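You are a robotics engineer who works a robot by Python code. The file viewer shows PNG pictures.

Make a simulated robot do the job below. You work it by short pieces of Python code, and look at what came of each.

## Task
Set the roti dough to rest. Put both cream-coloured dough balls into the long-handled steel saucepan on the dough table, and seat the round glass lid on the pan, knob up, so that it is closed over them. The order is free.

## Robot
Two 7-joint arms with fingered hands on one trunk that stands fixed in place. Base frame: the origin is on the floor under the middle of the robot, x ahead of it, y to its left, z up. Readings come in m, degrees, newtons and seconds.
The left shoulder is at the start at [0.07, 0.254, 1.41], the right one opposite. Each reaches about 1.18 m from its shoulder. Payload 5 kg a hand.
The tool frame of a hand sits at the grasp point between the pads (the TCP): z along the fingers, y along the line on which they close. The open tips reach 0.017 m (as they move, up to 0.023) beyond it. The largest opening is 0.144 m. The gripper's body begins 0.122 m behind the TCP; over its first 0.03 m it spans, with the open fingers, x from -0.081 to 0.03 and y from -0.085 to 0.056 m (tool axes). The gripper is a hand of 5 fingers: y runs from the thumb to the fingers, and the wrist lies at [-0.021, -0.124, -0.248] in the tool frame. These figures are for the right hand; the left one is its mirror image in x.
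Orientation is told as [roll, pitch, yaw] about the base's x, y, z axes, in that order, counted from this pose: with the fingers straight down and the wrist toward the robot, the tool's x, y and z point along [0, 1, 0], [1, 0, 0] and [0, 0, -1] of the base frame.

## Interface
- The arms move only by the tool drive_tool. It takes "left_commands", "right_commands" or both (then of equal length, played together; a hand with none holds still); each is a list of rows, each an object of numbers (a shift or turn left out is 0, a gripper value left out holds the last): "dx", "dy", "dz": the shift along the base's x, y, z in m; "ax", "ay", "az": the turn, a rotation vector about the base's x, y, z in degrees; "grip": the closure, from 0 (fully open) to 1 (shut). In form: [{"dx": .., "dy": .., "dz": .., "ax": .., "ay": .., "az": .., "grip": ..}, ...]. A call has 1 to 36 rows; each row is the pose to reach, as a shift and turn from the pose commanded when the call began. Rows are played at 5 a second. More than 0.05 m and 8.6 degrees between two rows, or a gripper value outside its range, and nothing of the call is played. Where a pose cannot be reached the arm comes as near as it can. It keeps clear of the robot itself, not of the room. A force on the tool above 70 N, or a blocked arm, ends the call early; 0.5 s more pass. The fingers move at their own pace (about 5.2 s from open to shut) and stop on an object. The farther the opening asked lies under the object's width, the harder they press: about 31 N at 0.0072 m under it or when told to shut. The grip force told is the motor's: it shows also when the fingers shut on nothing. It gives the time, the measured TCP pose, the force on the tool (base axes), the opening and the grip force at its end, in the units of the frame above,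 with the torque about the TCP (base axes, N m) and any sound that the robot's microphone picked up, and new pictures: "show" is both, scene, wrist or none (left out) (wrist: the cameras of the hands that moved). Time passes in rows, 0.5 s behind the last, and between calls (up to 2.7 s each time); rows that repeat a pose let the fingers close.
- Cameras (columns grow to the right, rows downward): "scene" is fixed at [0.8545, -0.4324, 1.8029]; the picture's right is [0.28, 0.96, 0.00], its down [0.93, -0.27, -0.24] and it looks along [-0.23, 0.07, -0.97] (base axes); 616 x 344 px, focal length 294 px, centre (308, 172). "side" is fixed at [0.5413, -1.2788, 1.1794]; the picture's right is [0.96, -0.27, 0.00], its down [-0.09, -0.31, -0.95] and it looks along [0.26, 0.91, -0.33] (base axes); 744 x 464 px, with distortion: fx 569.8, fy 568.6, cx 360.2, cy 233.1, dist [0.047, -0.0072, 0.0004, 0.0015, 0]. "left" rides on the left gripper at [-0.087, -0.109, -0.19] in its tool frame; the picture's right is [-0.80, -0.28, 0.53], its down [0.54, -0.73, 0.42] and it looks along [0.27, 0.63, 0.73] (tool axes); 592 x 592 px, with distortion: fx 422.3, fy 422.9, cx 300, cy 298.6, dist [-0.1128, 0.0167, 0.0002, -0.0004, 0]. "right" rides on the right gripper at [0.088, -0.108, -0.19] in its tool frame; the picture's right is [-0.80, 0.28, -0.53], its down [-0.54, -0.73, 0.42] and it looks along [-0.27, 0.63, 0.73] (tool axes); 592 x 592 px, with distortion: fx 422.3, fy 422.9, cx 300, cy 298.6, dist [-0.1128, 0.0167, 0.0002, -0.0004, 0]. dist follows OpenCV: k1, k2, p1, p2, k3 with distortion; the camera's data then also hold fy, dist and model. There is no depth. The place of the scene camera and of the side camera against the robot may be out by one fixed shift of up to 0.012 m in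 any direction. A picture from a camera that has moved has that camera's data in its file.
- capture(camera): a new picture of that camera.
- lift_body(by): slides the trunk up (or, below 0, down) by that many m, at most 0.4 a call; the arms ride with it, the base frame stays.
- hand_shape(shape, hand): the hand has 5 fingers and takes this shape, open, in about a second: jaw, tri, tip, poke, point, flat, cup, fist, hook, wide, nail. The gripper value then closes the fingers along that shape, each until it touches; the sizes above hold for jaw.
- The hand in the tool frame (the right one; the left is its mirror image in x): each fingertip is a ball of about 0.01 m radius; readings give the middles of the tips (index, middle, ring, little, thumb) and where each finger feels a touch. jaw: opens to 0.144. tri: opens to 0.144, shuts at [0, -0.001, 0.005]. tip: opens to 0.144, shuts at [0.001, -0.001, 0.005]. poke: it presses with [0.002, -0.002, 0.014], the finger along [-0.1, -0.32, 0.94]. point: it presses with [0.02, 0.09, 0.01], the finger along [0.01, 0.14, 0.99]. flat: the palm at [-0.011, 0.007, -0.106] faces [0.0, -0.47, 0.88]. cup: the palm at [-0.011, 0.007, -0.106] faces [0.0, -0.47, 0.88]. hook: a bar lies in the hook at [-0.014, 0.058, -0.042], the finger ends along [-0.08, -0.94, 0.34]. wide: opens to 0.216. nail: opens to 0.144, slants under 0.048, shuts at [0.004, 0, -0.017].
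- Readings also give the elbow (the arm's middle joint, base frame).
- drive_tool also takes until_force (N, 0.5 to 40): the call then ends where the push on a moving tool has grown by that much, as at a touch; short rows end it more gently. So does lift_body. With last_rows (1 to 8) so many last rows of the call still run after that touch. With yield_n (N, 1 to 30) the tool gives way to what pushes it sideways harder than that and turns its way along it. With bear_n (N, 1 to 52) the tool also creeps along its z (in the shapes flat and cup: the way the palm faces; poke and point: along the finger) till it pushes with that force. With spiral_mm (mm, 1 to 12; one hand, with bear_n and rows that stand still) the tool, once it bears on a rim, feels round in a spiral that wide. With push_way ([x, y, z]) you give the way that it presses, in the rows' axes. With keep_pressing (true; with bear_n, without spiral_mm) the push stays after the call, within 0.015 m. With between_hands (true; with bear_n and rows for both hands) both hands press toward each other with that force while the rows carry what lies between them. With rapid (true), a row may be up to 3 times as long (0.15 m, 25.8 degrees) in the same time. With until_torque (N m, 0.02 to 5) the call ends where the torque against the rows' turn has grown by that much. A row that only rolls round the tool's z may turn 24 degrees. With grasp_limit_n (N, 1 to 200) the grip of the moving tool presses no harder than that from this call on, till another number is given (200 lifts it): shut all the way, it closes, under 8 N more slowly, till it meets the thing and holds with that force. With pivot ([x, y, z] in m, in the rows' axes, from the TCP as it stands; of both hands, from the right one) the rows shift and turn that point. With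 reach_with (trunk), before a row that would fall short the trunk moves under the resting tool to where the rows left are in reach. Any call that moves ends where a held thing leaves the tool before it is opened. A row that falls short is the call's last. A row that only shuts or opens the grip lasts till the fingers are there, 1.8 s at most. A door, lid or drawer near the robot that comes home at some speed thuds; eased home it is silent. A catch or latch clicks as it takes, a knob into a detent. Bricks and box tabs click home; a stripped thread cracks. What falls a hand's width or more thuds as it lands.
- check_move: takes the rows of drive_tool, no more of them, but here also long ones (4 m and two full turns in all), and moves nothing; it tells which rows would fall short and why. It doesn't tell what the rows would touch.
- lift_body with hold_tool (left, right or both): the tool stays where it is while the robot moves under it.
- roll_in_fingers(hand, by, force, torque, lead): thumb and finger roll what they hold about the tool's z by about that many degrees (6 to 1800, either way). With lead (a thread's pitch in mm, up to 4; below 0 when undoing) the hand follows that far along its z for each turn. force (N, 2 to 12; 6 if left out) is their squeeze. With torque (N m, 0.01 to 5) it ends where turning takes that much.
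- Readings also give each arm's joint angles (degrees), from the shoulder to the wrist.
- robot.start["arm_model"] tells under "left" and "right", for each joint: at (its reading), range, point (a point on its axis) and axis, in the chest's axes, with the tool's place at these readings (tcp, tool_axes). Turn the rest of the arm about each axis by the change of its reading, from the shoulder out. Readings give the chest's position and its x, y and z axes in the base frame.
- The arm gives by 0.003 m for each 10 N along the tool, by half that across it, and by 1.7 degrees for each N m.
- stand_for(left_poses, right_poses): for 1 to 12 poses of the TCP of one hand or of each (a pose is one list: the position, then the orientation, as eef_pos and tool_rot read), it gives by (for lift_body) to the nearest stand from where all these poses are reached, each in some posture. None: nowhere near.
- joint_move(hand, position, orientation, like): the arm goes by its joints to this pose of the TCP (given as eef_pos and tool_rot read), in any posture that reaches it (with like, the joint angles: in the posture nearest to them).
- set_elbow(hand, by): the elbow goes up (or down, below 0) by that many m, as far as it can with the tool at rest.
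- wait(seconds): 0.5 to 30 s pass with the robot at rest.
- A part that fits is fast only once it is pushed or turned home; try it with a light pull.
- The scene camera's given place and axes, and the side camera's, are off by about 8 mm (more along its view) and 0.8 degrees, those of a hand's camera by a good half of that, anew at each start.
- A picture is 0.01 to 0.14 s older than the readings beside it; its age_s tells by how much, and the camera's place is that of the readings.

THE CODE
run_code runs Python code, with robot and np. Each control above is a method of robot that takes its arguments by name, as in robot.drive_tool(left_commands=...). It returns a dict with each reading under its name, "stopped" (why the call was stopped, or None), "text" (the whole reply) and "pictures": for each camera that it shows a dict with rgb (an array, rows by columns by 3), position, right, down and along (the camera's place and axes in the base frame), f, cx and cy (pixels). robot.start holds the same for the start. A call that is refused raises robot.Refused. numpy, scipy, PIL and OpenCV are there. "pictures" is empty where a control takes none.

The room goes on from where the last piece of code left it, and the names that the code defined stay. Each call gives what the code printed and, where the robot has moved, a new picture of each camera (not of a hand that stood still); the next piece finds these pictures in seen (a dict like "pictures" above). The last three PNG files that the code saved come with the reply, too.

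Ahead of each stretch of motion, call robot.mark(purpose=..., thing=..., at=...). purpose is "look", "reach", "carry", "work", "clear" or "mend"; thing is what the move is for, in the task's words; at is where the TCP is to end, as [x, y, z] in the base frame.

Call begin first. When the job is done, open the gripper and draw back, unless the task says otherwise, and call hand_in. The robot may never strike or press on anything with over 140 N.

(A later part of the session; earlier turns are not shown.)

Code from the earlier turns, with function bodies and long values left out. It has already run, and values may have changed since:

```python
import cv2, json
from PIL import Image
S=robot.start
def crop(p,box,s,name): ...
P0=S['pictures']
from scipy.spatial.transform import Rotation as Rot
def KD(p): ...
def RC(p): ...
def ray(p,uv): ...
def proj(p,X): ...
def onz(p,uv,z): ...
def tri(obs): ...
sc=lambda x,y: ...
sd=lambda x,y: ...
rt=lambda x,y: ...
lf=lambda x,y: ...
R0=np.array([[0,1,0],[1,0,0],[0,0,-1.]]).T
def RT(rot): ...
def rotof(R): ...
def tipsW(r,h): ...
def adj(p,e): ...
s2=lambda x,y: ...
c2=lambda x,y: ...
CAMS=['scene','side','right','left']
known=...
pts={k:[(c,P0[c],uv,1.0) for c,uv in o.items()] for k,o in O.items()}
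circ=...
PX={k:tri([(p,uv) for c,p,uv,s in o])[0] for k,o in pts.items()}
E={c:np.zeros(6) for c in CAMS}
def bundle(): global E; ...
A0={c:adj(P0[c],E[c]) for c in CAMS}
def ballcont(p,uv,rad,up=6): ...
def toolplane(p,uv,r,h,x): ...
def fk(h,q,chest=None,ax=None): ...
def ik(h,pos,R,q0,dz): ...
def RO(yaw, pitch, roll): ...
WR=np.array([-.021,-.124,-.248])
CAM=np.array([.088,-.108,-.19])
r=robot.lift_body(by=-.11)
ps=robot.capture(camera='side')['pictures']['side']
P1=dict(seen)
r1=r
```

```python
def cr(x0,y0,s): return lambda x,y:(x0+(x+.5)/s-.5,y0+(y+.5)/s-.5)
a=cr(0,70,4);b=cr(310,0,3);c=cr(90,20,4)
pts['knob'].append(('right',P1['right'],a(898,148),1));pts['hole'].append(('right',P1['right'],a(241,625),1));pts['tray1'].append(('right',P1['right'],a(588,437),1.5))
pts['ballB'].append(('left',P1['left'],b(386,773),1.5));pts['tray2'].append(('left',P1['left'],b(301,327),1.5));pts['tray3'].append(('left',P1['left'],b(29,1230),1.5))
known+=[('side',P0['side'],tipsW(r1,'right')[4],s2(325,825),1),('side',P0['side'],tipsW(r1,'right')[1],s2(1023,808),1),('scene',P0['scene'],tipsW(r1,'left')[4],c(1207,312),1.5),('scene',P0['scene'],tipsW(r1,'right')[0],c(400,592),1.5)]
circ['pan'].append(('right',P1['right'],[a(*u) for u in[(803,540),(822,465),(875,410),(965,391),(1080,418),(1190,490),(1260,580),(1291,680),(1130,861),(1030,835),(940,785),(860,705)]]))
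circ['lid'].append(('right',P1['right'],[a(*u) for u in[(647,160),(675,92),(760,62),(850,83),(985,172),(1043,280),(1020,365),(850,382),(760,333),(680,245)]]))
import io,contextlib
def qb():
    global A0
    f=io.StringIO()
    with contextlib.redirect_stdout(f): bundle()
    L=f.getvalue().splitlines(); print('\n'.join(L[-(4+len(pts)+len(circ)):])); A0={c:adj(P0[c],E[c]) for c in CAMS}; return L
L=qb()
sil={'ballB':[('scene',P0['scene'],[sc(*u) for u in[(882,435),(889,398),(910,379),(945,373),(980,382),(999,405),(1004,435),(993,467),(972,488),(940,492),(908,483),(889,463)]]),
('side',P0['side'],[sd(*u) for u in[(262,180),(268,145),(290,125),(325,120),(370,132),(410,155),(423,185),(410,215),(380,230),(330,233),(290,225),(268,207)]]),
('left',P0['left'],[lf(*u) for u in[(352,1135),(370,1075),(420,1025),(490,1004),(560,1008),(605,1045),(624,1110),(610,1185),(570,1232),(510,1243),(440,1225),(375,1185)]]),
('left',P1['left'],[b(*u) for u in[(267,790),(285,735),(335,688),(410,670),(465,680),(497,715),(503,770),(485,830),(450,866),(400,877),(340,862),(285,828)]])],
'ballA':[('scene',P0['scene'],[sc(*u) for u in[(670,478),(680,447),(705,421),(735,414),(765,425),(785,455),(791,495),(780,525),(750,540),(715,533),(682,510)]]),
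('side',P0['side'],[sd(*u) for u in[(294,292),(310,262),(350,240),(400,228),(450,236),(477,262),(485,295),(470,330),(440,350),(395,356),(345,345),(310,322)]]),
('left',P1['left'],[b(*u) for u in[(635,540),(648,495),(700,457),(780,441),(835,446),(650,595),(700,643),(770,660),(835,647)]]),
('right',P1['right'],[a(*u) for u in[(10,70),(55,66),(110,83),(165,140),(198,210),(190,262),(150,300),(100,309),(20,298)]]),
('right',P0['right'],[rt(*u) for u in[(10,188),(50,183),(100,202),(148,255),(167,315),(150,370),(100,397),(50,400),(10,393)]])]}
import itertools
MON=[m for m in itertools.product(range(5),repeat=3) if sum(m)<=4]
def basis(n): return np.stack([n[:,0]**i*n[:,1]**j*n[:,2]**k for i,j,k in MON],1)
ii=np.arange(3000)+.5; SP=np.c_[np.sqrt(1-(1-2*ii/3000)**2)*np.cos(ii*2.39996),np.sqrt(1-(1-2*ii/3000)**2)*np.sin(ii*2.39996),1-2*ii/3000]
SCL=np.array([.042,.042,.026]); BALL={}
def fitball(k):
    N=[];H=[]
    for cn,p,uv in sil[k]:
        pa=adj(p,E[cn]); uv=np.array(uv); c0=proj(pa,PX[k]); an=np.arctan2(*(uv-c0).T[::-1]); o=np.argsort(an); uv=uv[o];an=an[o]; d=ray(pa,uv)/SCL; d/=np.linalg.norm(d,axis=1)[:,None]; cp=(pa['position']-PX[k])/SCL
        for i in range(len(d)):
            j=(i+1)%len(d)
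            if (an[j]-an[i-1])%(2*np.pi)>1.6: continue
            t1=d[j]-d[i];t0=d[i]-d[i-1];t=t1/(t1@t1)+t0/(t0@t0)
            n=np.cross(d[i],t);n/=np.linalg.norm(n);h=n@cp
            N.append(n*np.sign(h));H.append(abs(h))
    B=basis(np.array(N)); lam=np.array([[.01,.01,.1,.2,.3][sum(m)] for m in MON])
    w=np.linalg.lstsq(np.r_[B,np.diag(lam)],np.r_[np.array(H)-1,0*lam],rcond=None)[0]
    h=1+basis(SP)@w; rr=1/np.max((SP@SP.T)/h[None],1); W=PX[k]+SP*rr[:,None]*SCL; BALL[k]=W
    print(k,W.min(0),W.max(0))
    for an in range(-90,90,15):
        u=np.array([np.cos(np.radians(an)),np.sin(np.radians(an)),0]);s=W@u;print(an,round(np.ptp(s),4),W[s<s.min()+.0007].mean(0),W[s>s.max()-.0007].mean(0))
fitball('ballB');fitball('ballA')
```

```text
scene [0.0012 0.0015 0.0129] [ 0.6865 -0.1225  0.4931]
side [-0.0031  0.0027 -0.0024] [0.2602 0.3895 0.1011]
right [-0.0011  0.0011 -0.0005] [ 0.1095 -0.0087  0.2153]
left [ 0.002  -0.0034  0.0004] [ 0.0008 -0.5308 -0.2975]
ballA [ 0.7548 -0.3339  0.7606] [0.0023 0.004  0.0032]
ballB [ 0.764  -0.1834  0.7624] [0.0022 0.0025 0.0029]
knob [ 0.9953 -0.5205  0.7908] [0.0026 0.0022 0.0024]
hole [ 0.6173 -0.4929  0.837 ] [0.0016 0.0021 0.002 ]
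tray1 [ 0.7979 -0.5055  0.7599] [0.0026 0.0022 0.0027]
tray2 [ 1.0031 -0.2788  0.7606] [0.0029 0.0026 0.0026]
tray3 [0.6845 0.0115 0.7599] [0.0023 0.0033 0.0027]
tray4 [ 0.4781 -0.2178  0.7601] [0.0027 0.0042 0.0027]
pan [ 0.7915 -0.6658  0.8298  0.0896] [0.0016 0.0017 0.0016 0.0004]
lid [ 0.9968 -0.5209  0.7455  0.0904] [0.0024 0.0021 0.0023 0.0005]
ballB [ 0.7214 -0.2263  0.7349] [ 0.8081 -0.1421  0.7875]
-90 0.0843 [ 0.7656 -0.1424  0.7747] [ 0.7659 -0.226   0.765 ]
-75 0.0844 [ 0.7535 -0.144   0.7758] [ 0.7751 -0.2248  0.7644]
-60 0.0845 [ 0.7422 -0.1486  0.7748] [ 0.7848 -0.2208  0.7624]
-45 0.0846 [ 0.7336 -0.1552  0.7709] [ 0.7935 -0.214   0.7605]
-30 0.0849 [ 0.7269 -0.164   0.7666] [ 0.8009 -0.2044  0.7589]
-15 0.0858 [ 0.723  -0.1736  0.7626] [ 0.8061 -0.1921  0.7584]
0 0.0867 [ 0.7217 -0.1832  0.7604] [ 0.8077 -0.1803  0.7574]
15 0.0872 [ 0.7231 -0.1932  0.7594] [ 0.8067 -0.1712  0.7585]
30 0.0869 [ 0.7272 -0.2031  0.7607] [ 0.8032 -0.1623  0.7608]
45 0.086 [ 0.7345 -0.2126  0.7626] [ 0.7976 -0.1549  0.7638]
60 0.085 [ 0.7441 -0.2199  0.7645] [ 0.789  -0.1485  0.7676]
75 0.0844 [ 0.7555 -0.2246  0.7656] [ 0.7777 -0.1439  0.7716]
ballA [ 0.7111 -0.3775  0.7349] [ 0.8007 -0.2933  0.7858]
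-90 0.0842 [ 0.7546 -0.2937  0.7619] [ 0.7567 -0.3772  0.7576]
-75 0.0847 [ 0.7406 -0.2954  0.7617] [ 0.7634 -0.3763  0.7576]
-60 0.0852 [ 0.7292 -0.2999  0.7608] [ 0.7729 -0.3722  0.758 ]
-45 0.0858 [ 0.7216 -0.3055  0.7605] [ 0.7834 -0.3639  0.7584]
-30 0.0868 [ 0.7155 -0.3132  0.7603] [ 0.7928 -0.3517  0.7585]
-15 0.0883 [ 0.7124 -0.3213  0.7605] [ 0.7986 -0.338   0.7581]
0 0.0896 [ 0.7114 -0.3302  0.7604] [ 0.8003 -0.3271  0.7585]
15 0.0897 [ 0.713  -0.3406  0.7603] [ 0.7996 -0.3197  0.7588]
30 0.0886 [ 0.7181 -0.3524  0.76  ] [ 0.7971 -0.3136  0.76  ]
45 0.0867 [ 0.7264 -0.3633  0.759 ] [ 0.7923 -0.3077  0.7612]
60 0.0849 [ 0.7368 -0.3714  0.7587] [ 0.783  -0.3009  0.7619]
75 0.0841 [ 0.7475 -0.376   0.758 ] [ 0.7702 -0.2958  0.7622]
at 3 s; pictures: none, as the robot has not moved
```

```python
def handmodel(w):
    s=(w-.085)/(.1434-.085); L=lambda a,b:np.array(a)*(1-s)+np.array(b)*s
    ch={'mid':[([-.016,.045,-.111],.014),(L([-.014,.078,-.05],[-.014,.089,-.058]),.014),(L([-.012,.067,-.012],[-.012,.091,-.017]),.012),(L([-.0116,.0525,.0066],[-.0116,.0818,.0066]),.0105)],
    'idx':[([.016,.03,-.108],.014),(L([.013,.054,-.049],[.013,.061,-.053]),.014),(L([.012,.056,-.015],[.012,.072,-.017]),.012),(L([.0112,.052,.0053],[.0112,.0805,.0053]),.0105)],
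    'th':[([0,-.04,-.13],.022),(L([0,-.045,-.072],[0,-.0575,-.0746]),.017),(L([0,-.051,-.026],[0,-.0735,-.028]),.0135),(L([0,-.054,.003],[0,-.0833,.0027]),.0115)],
    'ring':[([-.04,.035,-.112],.013),([-.038,.0325,-.0494],.013),([-.036,-.0063,-.0558],.012),([-.0354,-.0108,-.0782],.01)],
    'lit':[([-.06,.0276,-.116],.013),([-.057,.0177,-.0626],.012),([-.053,-.0087,-.0672],.011),([-.0506,-.0124,-.0862],.01)],
    'palm':[([-.066,.014,-.122],.016),([-.066,-.045,-.155],.016)]}
    X=[];Rr=[];N=[]
    for k,c in ch.items():
        for i in range(len(c)-1):
            for t in np.linspace(0,1,6): X.append(np.array(c[i][0])*(1-t)+np.array(c[i+1][0])*t);Rr.append(c[i][1]*(1-t)+c[i+1][1]*t);N.append(k)
    return np.array(X),np.array(Rr),np.array(N)
def panclear(pos,R,hm,cen=(0,0),rim=.828):
    W=pos+hm[0]@R.T; rr=np.linalg.norm(W[:,:2]-cen,axis=1); dz=W[:,2]-rim
    return np.where(dz<0,.083-rr,np.hypot(np.where(rr<.084,.084-rr,np.maximum(rr-.09,0)),dz))-hm[1]
from scipy.optimize import minimize
hm=handmodel(.093)
for zc,side in((.768,1),(.785,-1),(.775,-1)):
  for roll in((10,15,20,25,30) if side>0 else(-10,-15,-20,-25,-30)):
    for pitch in(0,-6,-12):
        R=RO(0,pitch,roll);best=(-1,)
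        for an in np.arange(-40,41,1):
            c=np.array([.038*np.sin(np.radians(an)),side*.038*np.cos(np.radians(an)),zc]); d=panclear(c-R@[0,0,.002],R,hm)
            if d.min()>best[0]: best=(d.min(),an,{k:round(float(d[hm[2]==k].min()),4) for k in('th','idx','mid','ring','lit')})
        print(zc,roll,pitch,best[1:])
```

```text
0.768 10 0 (np.int64(-12), {'th': -0.0043, 'idx': 0.0029, 'mid': -0.004, 'ring': 0.0423, 'lit': 0.0362})
0.768 10 -6 (np.int64(-6), {'th': -0.0014, 'idx': 0.0015, 'mid': -0.0018, 'ring': 0.045, 'lit': 0.0385})
0.768 10 -12 (np.int64(0), {'th': -0.0004, 'idx': -0.0005, 'mid': 0.0014, 'ring': 0.0457, 'lit': 0.0358})
0.768 15 0 (np.int64(-11), {'th': -0.0038, 'idx': 0.0034, 'mid': -0.0039, 'ring': 0.0378, 'lit': 0.0282})
0.768 15 -6 (np.int64(-6), {'th': -0.0017, 'idx': 0.0018, 'mid': -0.0011, 'ring': 0.042, 'lit': 0.0307})
0.768 15 -12 (np.int64(-1), {'th': 0.0008, 'idx': 0.0006, 'mid': 0.0029, 'ring': 0.0421, 'lit': 0.0297})
0.768 20 0 (np.int64(-11), {'th': -0.0038, 'idx': 0.0035, 'mid': -0.0035, 'ring': 0.032, 'lit': 0.0197})
0.768 20 -6 (np.int64(-5), {'th': -0.0015, 'idx': 0.0016, 'mid': -0.0013, 'ring': 0.0357, 'lit': 0.0217})
0.768 20 -12 (np.int64(0), {'th': 0.0008, 'idx': 0.0007, 'mid': 0.0023, 'ring': 0.0384, 'lit': 0.0227})
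0.768 25 0 (np.int64(-11), {'th': -0.0039, 'idx': 0.0036, 'mid': -0.0033, 'ring': 0.0246, 'lit': 0.0101})
0.768 25 -6 (np.int64(-5), {'th': -0.0018, 'idx': 0.002, 'mid': -0.0012, 'ring': 0.0283, 'lit': 0.0123})
0.768 25 -12 (np.int64(1), {'th': 0.0007, 'idx': 0.0009, 'mid': 0.0015, 'ring': 0.0308, 'lit': 0.0133})
0.768 30 0 (np.int64(-11), {'th': -0.0039, 'idx': 0.0037, 'mid': -0.0033, 'ring': 0.0166, 'lit': 0.0013})
0.768 30 -6 (np.int64(-4), {'th': -0.0016, 'idx': 0.0019, 'mid': -0.002, 'ring': 0.0198, 'lit': 0.0028})
0.768 30 -12 (np.int64(4), {'th': 0.0017, 'idx': 0.0, 'mid': -0.0009, 'ring': 0.0214, 'lit': 0.0034})
0.785 -10 0 (np.int64(-18), {'th': -0.0071, 'idx': 0.0199, 'mid': -0.0071, 'ring': 0.0085, 'lit': 0.0186})
0.785 -10 -6 (np.int64(-13), {'th': -0.0049, 'idx': 0.0187, 'mid': -0.0052, 'ring': 0.0109, 'lit': 0.0201})
0.785 -10 -12 (np.int64(-8), {'th': -0.0042, 'idx': 0.0165, 'mid': -0.004, 'ring': 0.012, 'lit': 0.0201})
0.785 -15 0 (np.int64(-16), {'th': -0.0062, 'idx': 0.0191, 'mid': -0.0066, 'ring': 0.013, 'lit': 0.0233})
0.785 -15 -6 (np.int64(-11), {'th': -0.0042, 'idx': 0.0174, 'mid': -0.0045, 'ring': 0.0156, 'lit': 0.0246})
0.785 -15 -12 (np.int64(-7), {'th': -0.0025, 'idx': 0.0161, 'mid': -0.003, 'ring': 0.0171, 'lit': 0.0241})
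0.785 -20 0 (np.int64(-15), {'th': -0.0058, 'idx': 0.0189, 'mid': -0.0055, 'ring': 0.0177, 'lit': 0.0283})
0.785 -20 -6 (np.int64(-9), {'th': -0.0035, 'idx': 0.0161, 'mid': -0.004, 'ring': 0.0202, 'lit': 0.0295})
0.785 -20 -12 (np.int64(-6), {'th': -0.0023, 'idx': 0.0156, 'mid': -0.0021, 'ring': 0.0222, 'lit': 0.0285})
0.785 -25 0 (np.int64(-13), {'th': -0.0049, 'idx': 0.0173, 'mid': -0.0051, 'ring': 0.0219, 'lit': 0.0333})
0.785 -25 -6 (np.int64(-8), {'th': -0.0033, 'idx': 0.0154, 'mid': -0.0033, 'ring': 0.0248, 'lit': 0.0347})
0.785 -25 -12 (np.int64(-4), {'th': -0.0019, 'idx': 0.0145, 'mid': -0.0019, 'ring': 0.0273, 'lit': 0.0332})
0.785 -30 0 (np.int64(-12), {'th': -0.0044, 'idx': 0.0164, 'mid': -0.0043, 'ring': 0.0261, 'lit': 0.0385})
0.785 -30 -6 (np.int64(-7), {'th': -0.0031, 'idx': 0.0146, 'mid': -0.0028, 'ring': 0.0292, 'lit': 0.04})
0.785 -30 -12 (np.int64(-2), {'th': -0.0015, 'idx': 0.0133, 'mid': -0.0017, 'ring': 0.0321, 'lit': 0.0381})
0.775 -10 0 (np.int64(-20), {'th': -0.0081, 'idx': 0.0212, 'mid': -0.0075, 'ring': 0.0044, 'lit': 0.0088})
0.775 -10 -6 (np.int64(-14), {'th': -0.0054, 'idx': 0.0193, 'mid': -0.0053, 'ring': 0.0053, 'lit': 0.0101})
0.775 -10 -12 (np.int64(-7), {'th': -0.0045, 'idx': 0.0158, 'mid': -0.0046, 'ring': 0.0061, 'lit': 0.0101})
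0.775 -15 0 (np.int64(-17), {'th': -0.0067, 'idx': 0.0197, 'mid': -0.0071, 'ring': 0.0085, 'lit': 0.0138})
0.775 -15 -6 (np.int64(-12), {'th': -0.0047, 'idx': 0.018, 'mid': -0.0043, 'ring': 0.0103, 'lit': 0.0151})
0.775 -15 -12 (np.int64(-7), {'th': -0.0028, 'idx': 0.0161, 'mid': -0.003, 'ring': 0.0116, 'lit': 0.0144})
0.775 -20 0 (np.int64(-16), {'th': -0.0063, 'idx': 0.0195, 'mid': -0.0058, 'ring': 0.0134, 'lit': 0.0194})
0.775 -20 -6 (np.int64(-10), {'th': -0.004, 'idx': 0.0167, 'mid': -0.0036, 'ring': 0.0152, 'lit': 0.0205})
0.775 -20 -12 (np.int64(-6), {'th': -0.0023, 'idx': 0.0156, 'mid': -0.0021, 'ring': 0.0171, 'lit': 0.0193})
0.775 -25 0 (np.int64(-14), {'th': -0.0054, 'idx': 0.018, 'mid': -0.0054, 'ring': 0.0178, 'lit': 0.025})
0.775 -25 -6 (np.int64(-8), {'th': -0.0033, 'idx': 0.0154, 'mid': -0.0033, 'ring': 0.0199, 'lit': 0.0262})
0.775 -25 -12 (np.int64(-4), {'th': -0.0019, 'idx': 0.0145, 'mid': -0.0019, 'ring': 0.0226, 'lit': 0.0246})
0.775 -30 0 (np.int64(-14), {'th': -0.0054, 'idx': 0.0176, 'mid': -0.0048, 'ring': 0.0227, 'lit': 0.031})
0.775 -30 -6 (np.int64(-7), {'th': -0.0031, 'idx': 0.0146, 'mid': -0.0028, 'ring': 0.0246, 'lit': 0.0321})
0.775 -30 -12 (np.int64(-2), {'th': -0.0015, 'idx': 0.0133, 'mid': -0.0017, 'ring': 0.0273, 'lit': 0.0302})
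at 3 s; pictures: none, as the robot has not moved
```

```python
from scipy.interpolate import CubicSpline
from math import comb
def pose(r): return np.array(r['right_eef_pos']),RT(r['right_tool_rot'])
def rows(r,ctrl,R1=None,n=12,grip=None,g0=None,rt=(0,1),ease=True):
    p0,Ra=pose(r); C=np.array([p0]+[np.array(c,float) for c in ctrl]); m=len(C)-1
    rv=np.zeros(3) if R1 is None else Rot.from_matrix(R1@Ra.T).as_rotvec(degrees=True); out=[]
    sm=lambda t:(t*t*(3-2*t) if ease else t)
    for i in range(1,n+1):
        t=sm(i/n); p=sum(comb(m,k)*t**k*(1-t)**(m-k)*C[k] for k in range(m+1))-p0
        u=sm(float(np.clip((i/n-rt[0])/(rt[1]-rt[0]),0,1)))
        d=dict(zip(('dx','dy','dz','ax','ay','az'),map(float,np.r_[p,rv*u])))
        if grip is not None: d['grip']=float(grip if g0 is None else g0+(grip-g0)*min(1,i/n*1.3))
        out.append(d)
    a=np.array([[0]*6]+[[d[k] for k in('dx','dy','dz','ax','ay','az')] for d in out]);df=np.diff(a,axis=0)
    print('max step',np.linalg.norm(df[:,:3],axis=1).max().round(4),np.linalg.norm(df[:,3:],axis=1).max().round(1))
    return out
def show(r): print('\n'.join(l for l in r['text'].splitlines() if not l.startswith(('left','chest axes'))))
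gB=np.array([.7655,-.1835,.7615]); RB=RO(40,-8,10); tB=gB-RB@[0,-.001,.0045]
pre=tB+np.array([-.004,-.012,.075])
rw=rows(r,[[.62,-.45,1.03],[.745,-.24,.98],pre],RB,n=24,grip=.22)
ck=robot.check_move(right_commands=rw); print(ck['text'])
```

```text
max step 0.0421 2.6
every row is in reach
right fingertips at the last pose, as now bent (base frame): [[0.817, -0.134, 0.85], [0.833, -0.152, 0.845], [0.777, -0.244, 0.91], [0.785, -0.26, 0.916], [0.698, -0.245, 0.827]]
at 3 s; pictures: scene, side
```

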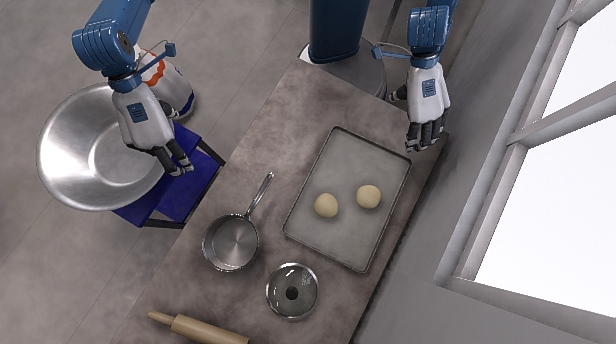

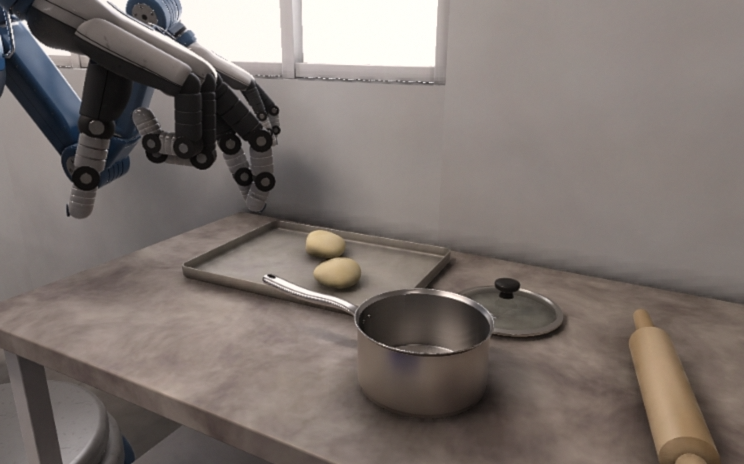

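```python
robot.mark(purpose='reach',thing='first dough ball',at=tB.tolist())
r=robot.drive_tool(right_commands=rw,show='both'); show(r); print(pre,rotof(RB))
def overlay(p,cn,sets,box,s,name):
    im=np.array(Image.fromarray(p['rgb']).crop(box).resize(((box[2]-box[0])*s,(box[3]-box[1])*s),Image.BICUBIC)); pa=adj(p,E[cn])
    for W in sets:
        uv=((proj(pa,W)-box[:2]+.5)*s-.5)
        if len(W)>50: cv2.polylines(im,[cv2.convexHull(uv.astype(np.int32))],True,(0,255,0),1)
        else:
            for u in uv: cv2.circle(im,tuple(int(v) for v in u),3,(255,0,0),-1)
    Image.fromarray(im).save(name)
overlay(r['pictures']['right'],'right',[BALL['ballB'],tipsW(r,'right')],(100,250,400,592),4,'c1.png')
overlay(r['pictures']['side'],'side',[BALL['ballB'],BALL['ballA'],tipsW(r,'right')],(230,100,450,310),5,'c2.png')
```

```text
clock: 9.0
right_eef_pos: [0.7624, -0.1937, 0.8412]
right_tool_rot: [9.8, -7.8, 38.3]
right_wrist_force: [-0.8, -0.7, 0.2]
right_moment: [0.0, -0.02, -0.05]
right_width: 0.1108
right_grip_force: 0.0
right_shape: tri
right_fingertips: [[0.0122, 0.0656, 0.006], [-0.0123, 0.0659, 0.0054], [-0.0363, -0.0097, -0.0792], [-0.0524, -0.0122, -0.0889], [0.0003, -0.0667, 0.0033]]
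right_joint angles: [31.4, 38.5, -32.7, 96.3, 64.0, -59.7, -8.2]
right_elbow: [0.2941, -0.5302, 0.9945]
right joints allow a turn about the tool's z of: [170.0, -160.0]
trunk travel left (down, up): [-0.398, 0.542]
chest position: [0.0066, -0.0024, 1.3006]
[ 0.7623 -0.1959  0.841 ] [10.0963 -7.8777 38.602 ]
Traceback (most recent call last):
  File "code12", line 12, in <module>
    overlay(r['pictures']['side'],'side',[BALL['ballB'],BALL['ballA'],tipsW(r,'right')],(230,100,450,310),5,'c2.png')
            ~~~~~~~~~~~~~^^^^^^^^
KeyError: 'side'
at 9 s; pictures: scene, right, side, c1.png
```

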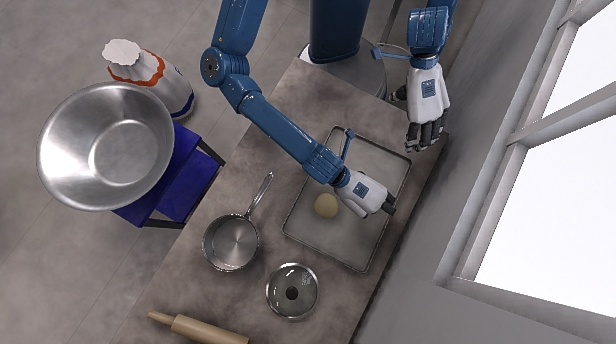

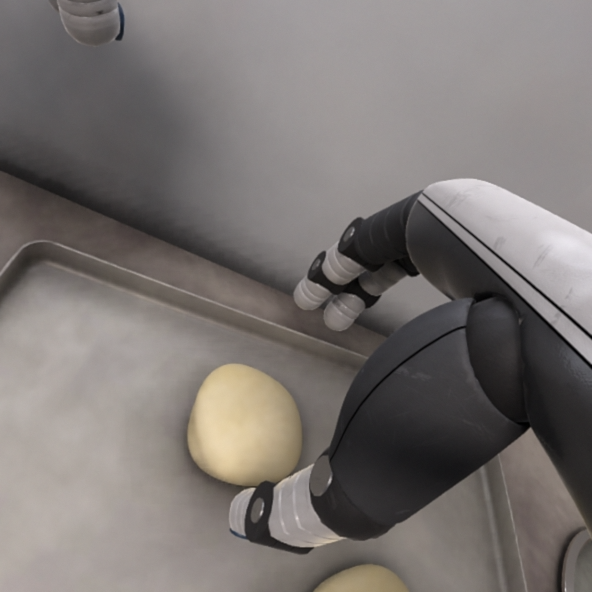

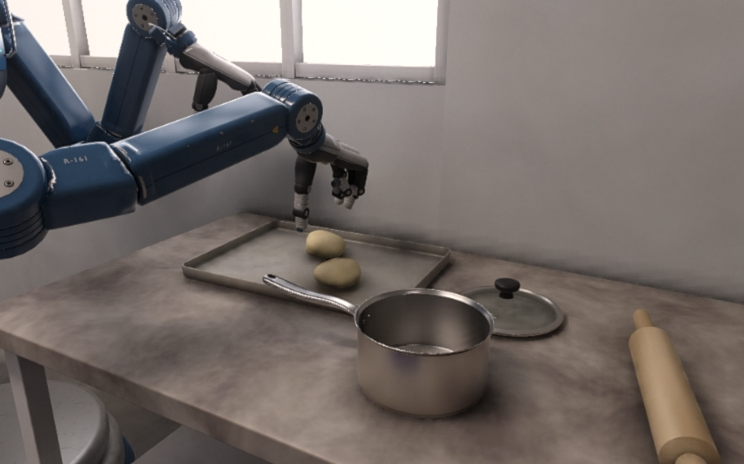

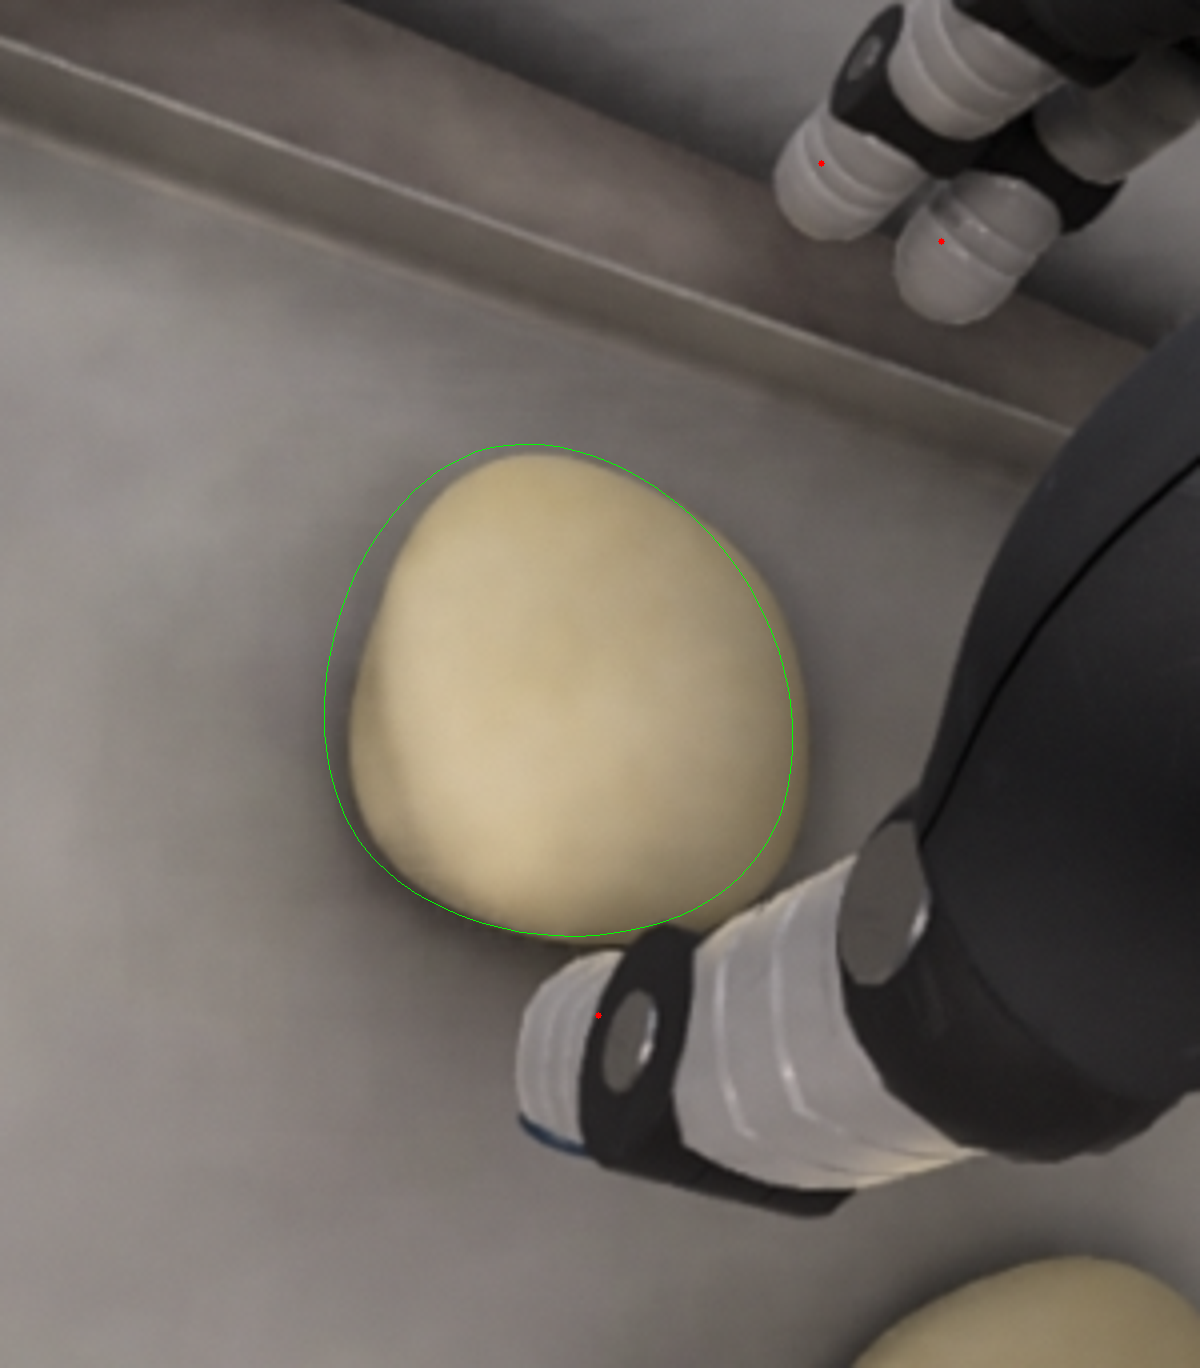

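```python
P2=dict(seen); r2=r; a=cr(100,250,4)
known+=[('right',P2['right'],tipsW(r2,'right')[0],a(832,183),1),('right',P2['right'],tipsW(r2,'right')[1],a(953,265),1)]
pts['ballB'].append(('right',P2['right'],a(580,712),2.5)); pts['tray3'].append(('right',P2['right'],(35,241),2.5))
print(proj(adj(P2['right'],E['right']),tipsW(r2,'left')))
L=qb(); print('\n'.join(l for l in L if 'known' in l or 'ballB' in l or 'tray3' in l))
sil['ballB'].append(('right',P2['right'],[a(*u) for u in[(350,740),(365,650),(390,570),(440,492),(490,461),(540,453),(620,472),(710,525),(775,600),(803,690),(806,790),(790,870),(690,928),(600,943),(510,930),(420,890),(365,825)]]))
fitball('ballB')
overlay(P2['side'],'side',[BALL['ballB'],BALL['ballA'],tipsW(r,'right')],(230,100,450,310),5,'c2.png')
overlay(P2['right'],'right',[BALL['ballB'],tipsW(r,'right')],(100,250,400,592),3,'c1.png')
```

```text
[[     83.0603      13.6373]
 [     66.7812     -12.8472]
 [     55.3198     -51.4254]
 [     40.7698    -147.1066]
 [-126085.338   -45330.5207]]
scene [0.0013 0.001  0.0136] [ 0.7443 -0.1955  0.5916]
side [-0.0034  0.002  -0.0014] [0.2432 0.3654 0.2213]
right [-0.0033 -0.0026 -0.0004] [ 0.2316 -0.0846  0.2149]
left [ 0.0021 -0.0041  0.001 ] [ 0.0226 -0.4262 -0.2854]
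ballA [ 0.7556 -0.3325  0.7611] [0.0022 0.0038 0.0031]
ballB [ 0.7646 -0.1831  0.7629] [0.0018 0.0016 0.0027]
knob [ 0.996  -0.5189  0.7915] [0.0025 0.0017 0.0022]
hole [ 0.6188 -0.4904  0.8372] [0.0015 0.0014 0.002 ]
tray1 [ 0.7989 -0.5036  0.7606] [0.0025 0.0017 0.0025]
tray2 [ 1.0037 -0.2777  0.7614] [0.0027 0.002  0.0024]
tray3 [0.6856 0.012  0.7606] [0.0017 0.0025 0.0025]
tray4 [ 0.4789 -0.2173  0.7607] [0.0025 0.0041 0.0025]
pan [ 0.7928 -0.6636  0.83    0.0896] [0.0014 0.001  0.0013 0.0004]
lid [ 0.9976 -0.5192  0.7461  0.0903] [0.0023 0.0015 0.002  0.0004]
known side [-0.6  0.1]
known side [ 0.3 -1.1]
known scene [-0.2  0.8]
known scene [-2.   0.1]
known scene [-0.2 -0.9]
known scene [-0.5 -0.2]
known side [-0.5  0.9]
known side [0.2 0.4]
known scene [ 0.4 -0.2]
known scene [-0.6 -0.3]
known right [ 0.2 -0.1]
known right [-0.3 -1.2]
ballB scene [-1.  -0.2]
ballB side [0.4 0. ]
ballB left [0.6 0.2]
ballB left [-0.4 -0. ]
ballB right [-0.  -2.4]
tray3 scene [0.3 0.4]
tray3 side [-0.8 -0.4]
tray3 left [ 0.1 -0.1]
tray3 left [-0.8 -1.2]
tray3 right [-1.4  0.9]
ballB [ 0.7646 -0.1831  0.7629] [0.0018 0.0016 0.0027]
tray3 [0.6856 0.012  0.7606] [0.0017 0.0025 0.0025]
ballB [ 0.7222 -0.2259  0.7334] [ 0.8088 -0.1412  0.7872]
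-90 0.0846 [ 0.7663 -0.1416  0.7754] [ 0.7674 -0.2255  0.7672]
-75 0.0846 [ 0.7552 -0.1431  0.7764] [ 0.7766 -0.2243  0.7661]
-60 0.0841 [ 0.745  -0.1474  0.7748] [ 0.7849 -0.2208  0.7642]
-45 0.0837 [ 0.7352 -0.1551  0.772 ] [ 0.7939 -0.2137  0.7623]
-30 0.084 [ 0.7281 -0.1644  0.768 ] [ 0.8017 -0.2034  0.7606]
-15 0.0852 [ 0.7237 -0.1749  0.7641] [ 0.8067 -0.1917  0.7593]
0 0.0867 [ 0.7225 -0.1836  0.7619] [ 0.8085 -0.1793  0.7587]
15 0.0874 [ 0.7238 -0.1933  0.7616] [ 0.8073 -0.1699  0.7594]
30 0.087 [ 0.7276 -0.2021  0.7624] [ 0.8039 -0.1616  0.7611]
45 0.0858 [ 0.7348 -0.2112  0.7645] [ 0.798  -0.1541  0.7643]
60 0.0848 [ 0.7455 -0.2193  0.7665] [ 0.7899 -0.1479  0.7679]
75 0.0845 [ 0.7565 -0.224   0.7676] [ 0.7786 -0.1431  0.772 ]
at 9 s; pictures: c2.png, c1.png
```

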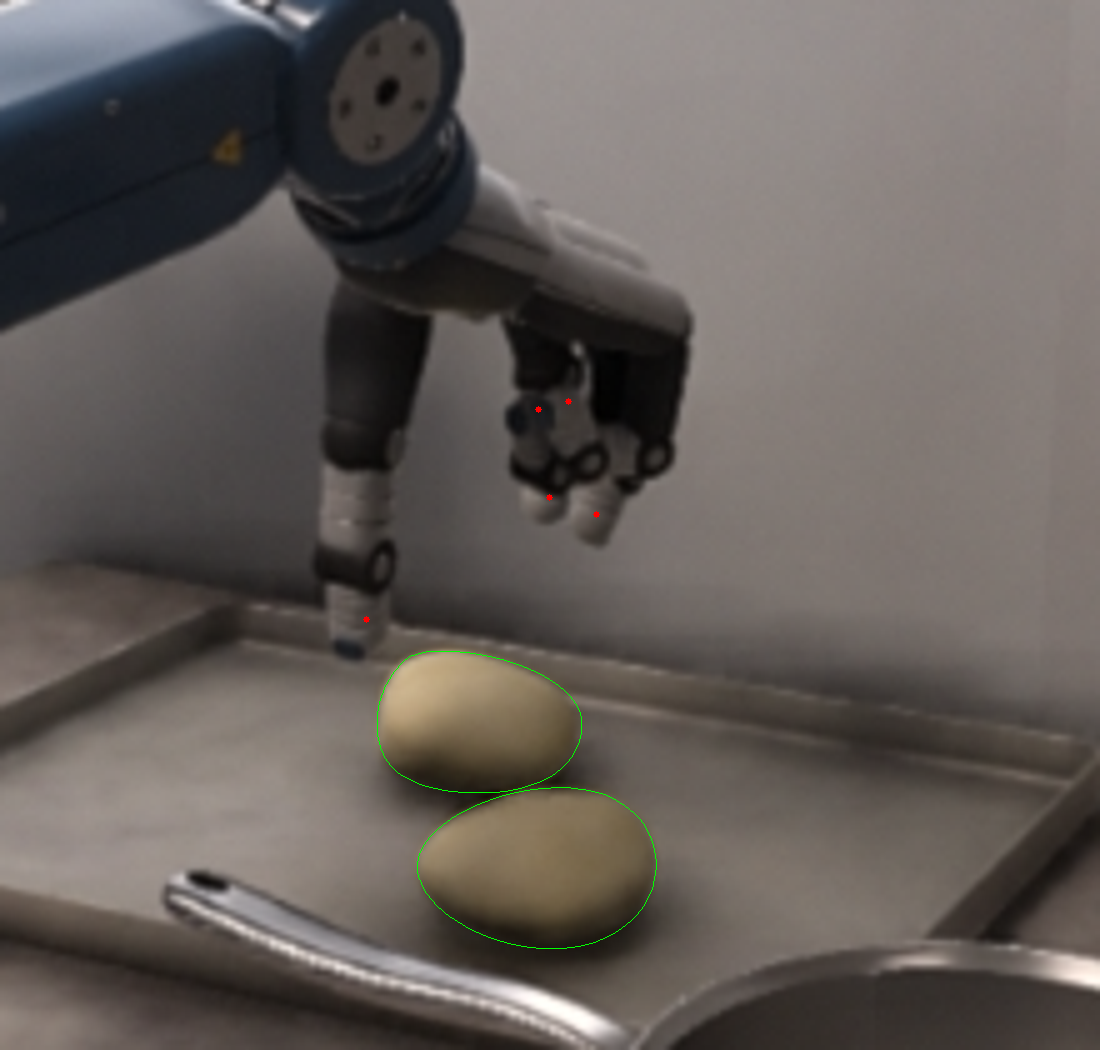

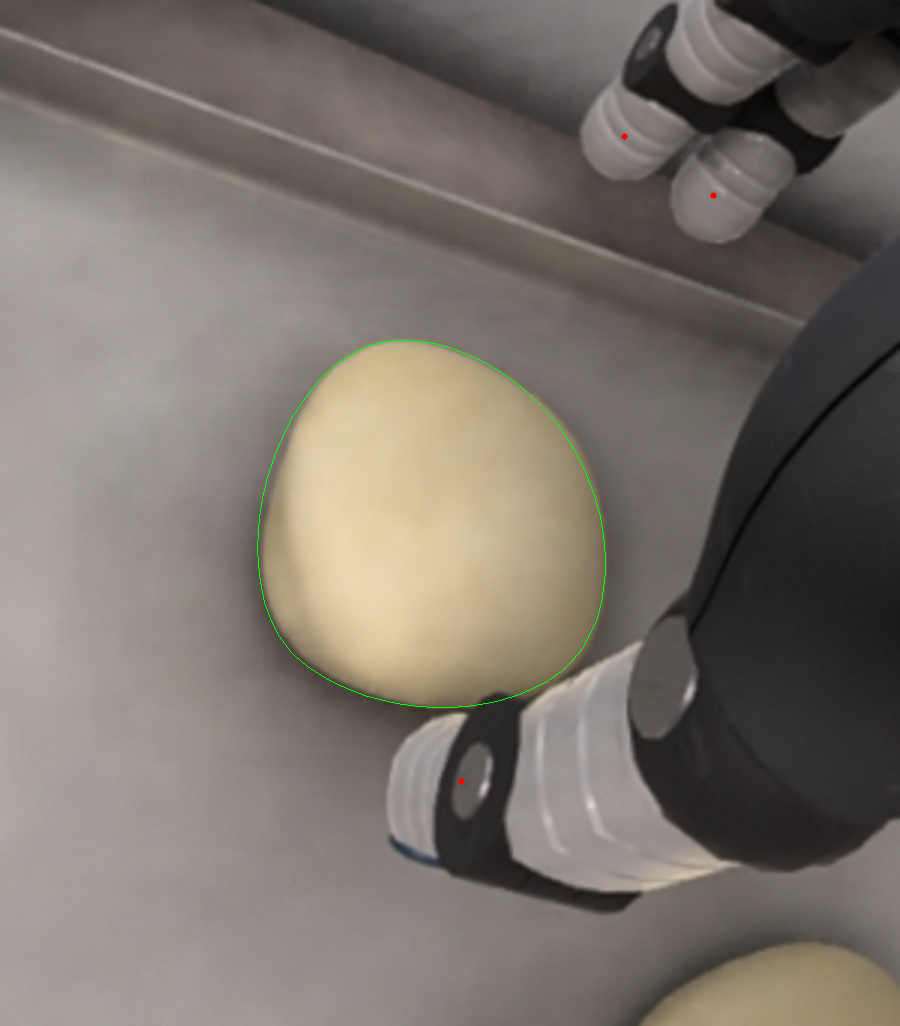

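```python
a=cr(230,100,5); T=tipsW(r2,'right')
known+=[('side',P0['side'],T[4],a(357,628),.6),('side',P0['side'],T[1],a(593,523),.6),('side',P0['side'],T[0],a(544,502),.6)]
L=qb(); print('\n'.join(l for l in L if 'known' in l)); fitball('ballB'); fitball('ballA')
```

```text
scene [ 0.0013 -0.0001  0.0127] [ 0.8365 -0.2075  0.5904]
side [-0.0047  0.0034 -0.0016] [0.064  0.223  0.2636]
right [-0.0035 -0.0024 -0.0006] [ 0.1378 -0.1489  0.1055]
left [ 0.0017 -0.0048  0.0005] [-0.0257 -0.3832 -0.2608]
ballA [ 0.7568 -0.3327  0.763 ] [0.002  0.0038 0.0028]
ballB [ 0.7652 -0.1831  0.7645] [0.0016 0.0017 0.0023]
knob [ 0.997 -0.519  0.793] [0.0021 0.0017 0.0018]
hole [ 0.6195 -0.4903  0.8381] [0.0013 0.0014 0.0018]
tray1 [ 0.7994 -0.5036  0.7624] [0.0023 0.0017 0.0021]
tray2 [ 1.0048 -0.2778  0.7631] [0.0022 0.0021 0.0019]
tray3 [0.6862 0.0116 0.7624] [0.0015 0.0023 0.002 ]
tray4 [ 0.4806 -0.2176  0.7625] [0.0024 0.004  0.002 ]
pan [ 0.7935 -0.6636  0.8309  0.0897] [0.0012 0.001  0.0011 0.0004]
lid [ 0.9985 -0.5193  0.7477  0.0904] [0.0018 0.0015 0.0015 0.0004]
known side [-0.5  0. ]
known side [-0.3 -0.1]
known scene [-0.4  0.8]
known scene [-2.2  0.1]
known scene [-0.1 -0.9]
known scene [-0.5 -0.2]
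known side [-0.7  1. ]
known side [0.1 0.7]
known scene [ 0.3 -0.3]
known scene [-0.5 -0.4]
known right [-0.   0.1]
known right [-0.6 -1. ]
known side [ 1.1 -0.8]
known side [-0.2 -0.6]
known side [0.3 0.2]
ballB [ 0.723 -0.226  0.737] [ 0.8099 -0.1413  0.7908]
-90 0.0847 [ 0.7667 -0.1416  0.7766] [ 0.7677 -0.2256  0.7687]
-75 0.0846 [ 0.7556 -0.1431  0.7778] [ 0.7766 -0.2244  0.767 ]
-60 0.0842 [ 0.7456 -0.1473  0.7764] [ 0.7855 -0.2206  0.7652]
-45 0.0838 [ 0.7357 -0.1549  0.7734] [ 0.7948 -0.2133  0.7632]
-30 0.0841 [ 0.7288 -0.164   0.7687] [ 0.8028 -0.2027  0.7613]
-15 0.0854 [ 0.7245 -0.1743  0.7649] [ 0.8079 -0.1904  0.7599]
0 0.0869 [ 0.7233 -0.1834  0.7626] [ 0.8095 -0.1791  0.7594]
15 0.0876 [ 0.7244 -0.1924  0.7618] [ 0.8084 -0.17    0.7597]
30 0.0871 [ 0.7284 -0.2021  0.7634] [ 0.8051 -0.1619  0.7615]
45 0.0859 [ 0.7358 -0.2116  0.7651] [ 0.7994 -0.1546  0.7647]
60 0.0849 [ 0.7459 -0.2193  0.7672] [ 0.7912 -0.1482  0.7689]
75 0.0845 [ 0.7573 -0.2242  0.7684] [ 0.7793 -0.1432  0.7728]
ballA [ 0.713  -0.3761  0.7366] [ 0.8025 -0.2923  0.788 ]
-90 0.0838 [ 0.7558 -0.2926  0.7648] [ 0.7574 -0.3758  0.7606]
-75 0.0844 [ 0.7421 -0.2943  0.7642] [ 0.7653 -0.3748  0.76  ]
-60 0.0848 [ 0.7309 -0.2989  0.7634] [ 0.7747 -0.3707  0.7603]
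-45 0.0855 [ 0.7235 -0.3043  0.7628] [ 0.7854 -0.3624  0.76  ]
-30 0.0867 [ 0.7175 -0.312   0.7627] [ 0.7949 -0.35    0.7602]
-15 0.0883 [ 0.7144 -0.3198  0.7627] [ 0.8007 -0.3362  0.7601]
0 0.0895 [ 0.7134 -0.3285  0.7628] [ 0.8022 -0.326   0.7609]
15 0.0895 [ 0.715  -0.3395  0.7626] [ 0.8014 -0.3189  0.7609]
30 0.0882 [ 0.7199 -0.351   0.7628] [ 0.799  -0.3131  0.7626]
45 0.0861 [ 0.7283 -0.362   0.7621] [ 0.794  -0.3069  0.7638]
60 0.0844 [ 0.739  -0.3703  0.7614] [ 0.7848 -0.3001  0.7643]
75 0.0837 [ 0.7489 -0.3746  0.7611] [ 0.7716 -0.2947  0.7648]
at 9 s; pictures: none, as the robot has not moved
```

```python
gB=np.array([.7668,-.1835,.763]); RB=RO(40,-6,10); tB=gB-RB@[0,-.0005,.0045]
robot.mark(purpose='reach',thing='first dough ball',at=tB.tolist())
r=robot.drive_tool(right_commands=rows(r,[tB+[0,0,.05],tB],RB,n=9,rt=(0,.6))); show(r)
if r['stopped'] is None and np.linalg.norm(r['right_wrist_force'])<4:
    r=robot.drive_tool(right_commands=[{'grip':.6}],grasp_limit_n=9); show(r)
print(tB)
```

```text
max step 0.013 0.6
clock: 11.1
right_eef_pos: [0.767, -0.1847, 0.7687]
right_tool_rot: [10.4, -6.2, 39.2]
right_wrist_force: [0.1, -0.2, 1.8]
right_moment: [-0.07, 0.11, -0.03]
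right_width: 0.1111
right_grip_force: 0.1
right_shape: tri
right_fingertips: [[0.0122, 0.0656, 0.006], [-0.0123, 0.0659, 0.0054], [-0.0363, -0.0097, -0.0792], [-0.0524, -0.0122, -0.0889], [0.0003, -0.0667, 0.0033]]
right_touch: [-, -, -, -, [-0.0073, -0.0744, 0.0156]]
right_joint angles: [30.2, 35.1, -35.1, 88.8, 64.1, -56.2, -14.0]
right_elbow: [0.2911, -0.5042, 0.9742]
right joints allow a turn about the tool's z of: [120.0, -150.0]
trunk travel left (down, up): [-0.398, 0.542]
chest position: [0.0065, -0.0023, 1.3006]
clock: 13.1
right_eef_pos: [0.7664, -0.1848, 0.766]
right_tool_rot: [10.4, -6.2, 39.3]
right_wrist_force: [0.4, -0.5, -0.5]
right_mean force: [-0.03, 0.05, 0.54]
right_moment: [-0.02, 0.03, 0.0]
right_width: 0.0572
right_grip_force: 6.6
right_shape: tri
right_fingertips: [[0.0137, 0.0371, 0.0054], [-0.0126, 0.0384, 0.0055], [-0.0356, -0.0102, -0.0867], [-0.052, -0.0099, -0.0954], [0.0002, -0.0394, 0.0044]]
right_joint angles: [30.1, 35.1, -35.0, 88.9, 64.0, -56.0, -14.0]
right_elbow: [0.294, -0.5053, 0.9748]
right joints allow a turn about the tool's z of: [120.0, -150.0]
trunk travel left (down, up): [-0.398, 0.542]
chest position: [0.0068, -0.0022, 1.3006]
[ 0.7673 -0.1841  0.7675]
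at 13 s; pictures: scene, right, side
```

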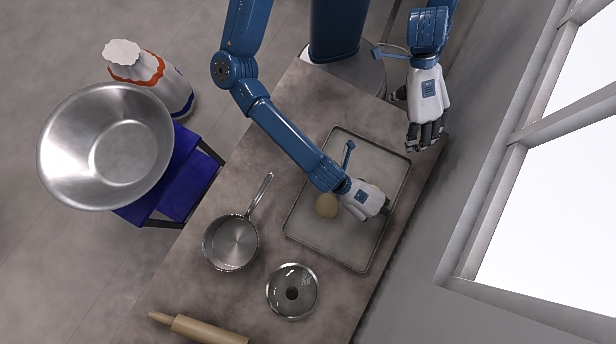

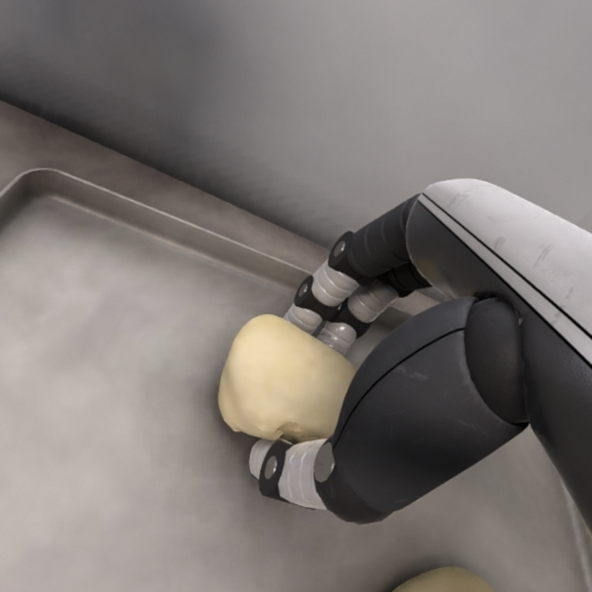

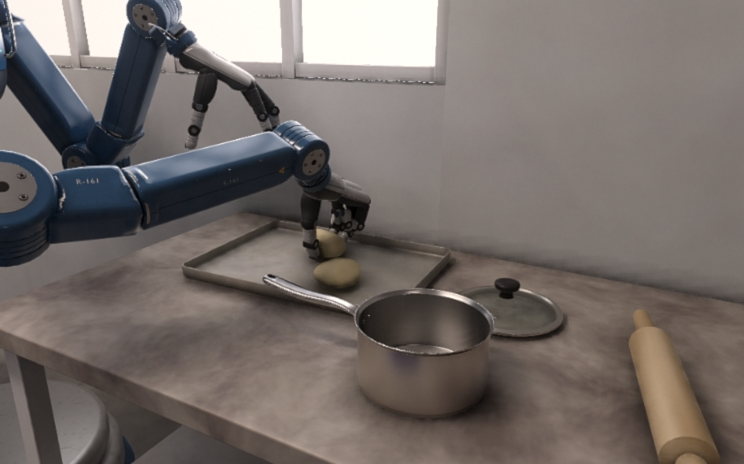

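```python
P3=dict(seen); r3=r
overlay(P3['side'],'side',[BALL['ballB'],tipsW(r,'right')],(270,170,400,300),8,'c2.png')
overlay(P3['right'],'right',[BALL['ballB'],tipsW(r,'right')],(170,240,430,530),4,'c1.png')
show(robot.capture(camera='right'))
```

```text
taken
at 13 s; pictures: c2.png, c1.png
```

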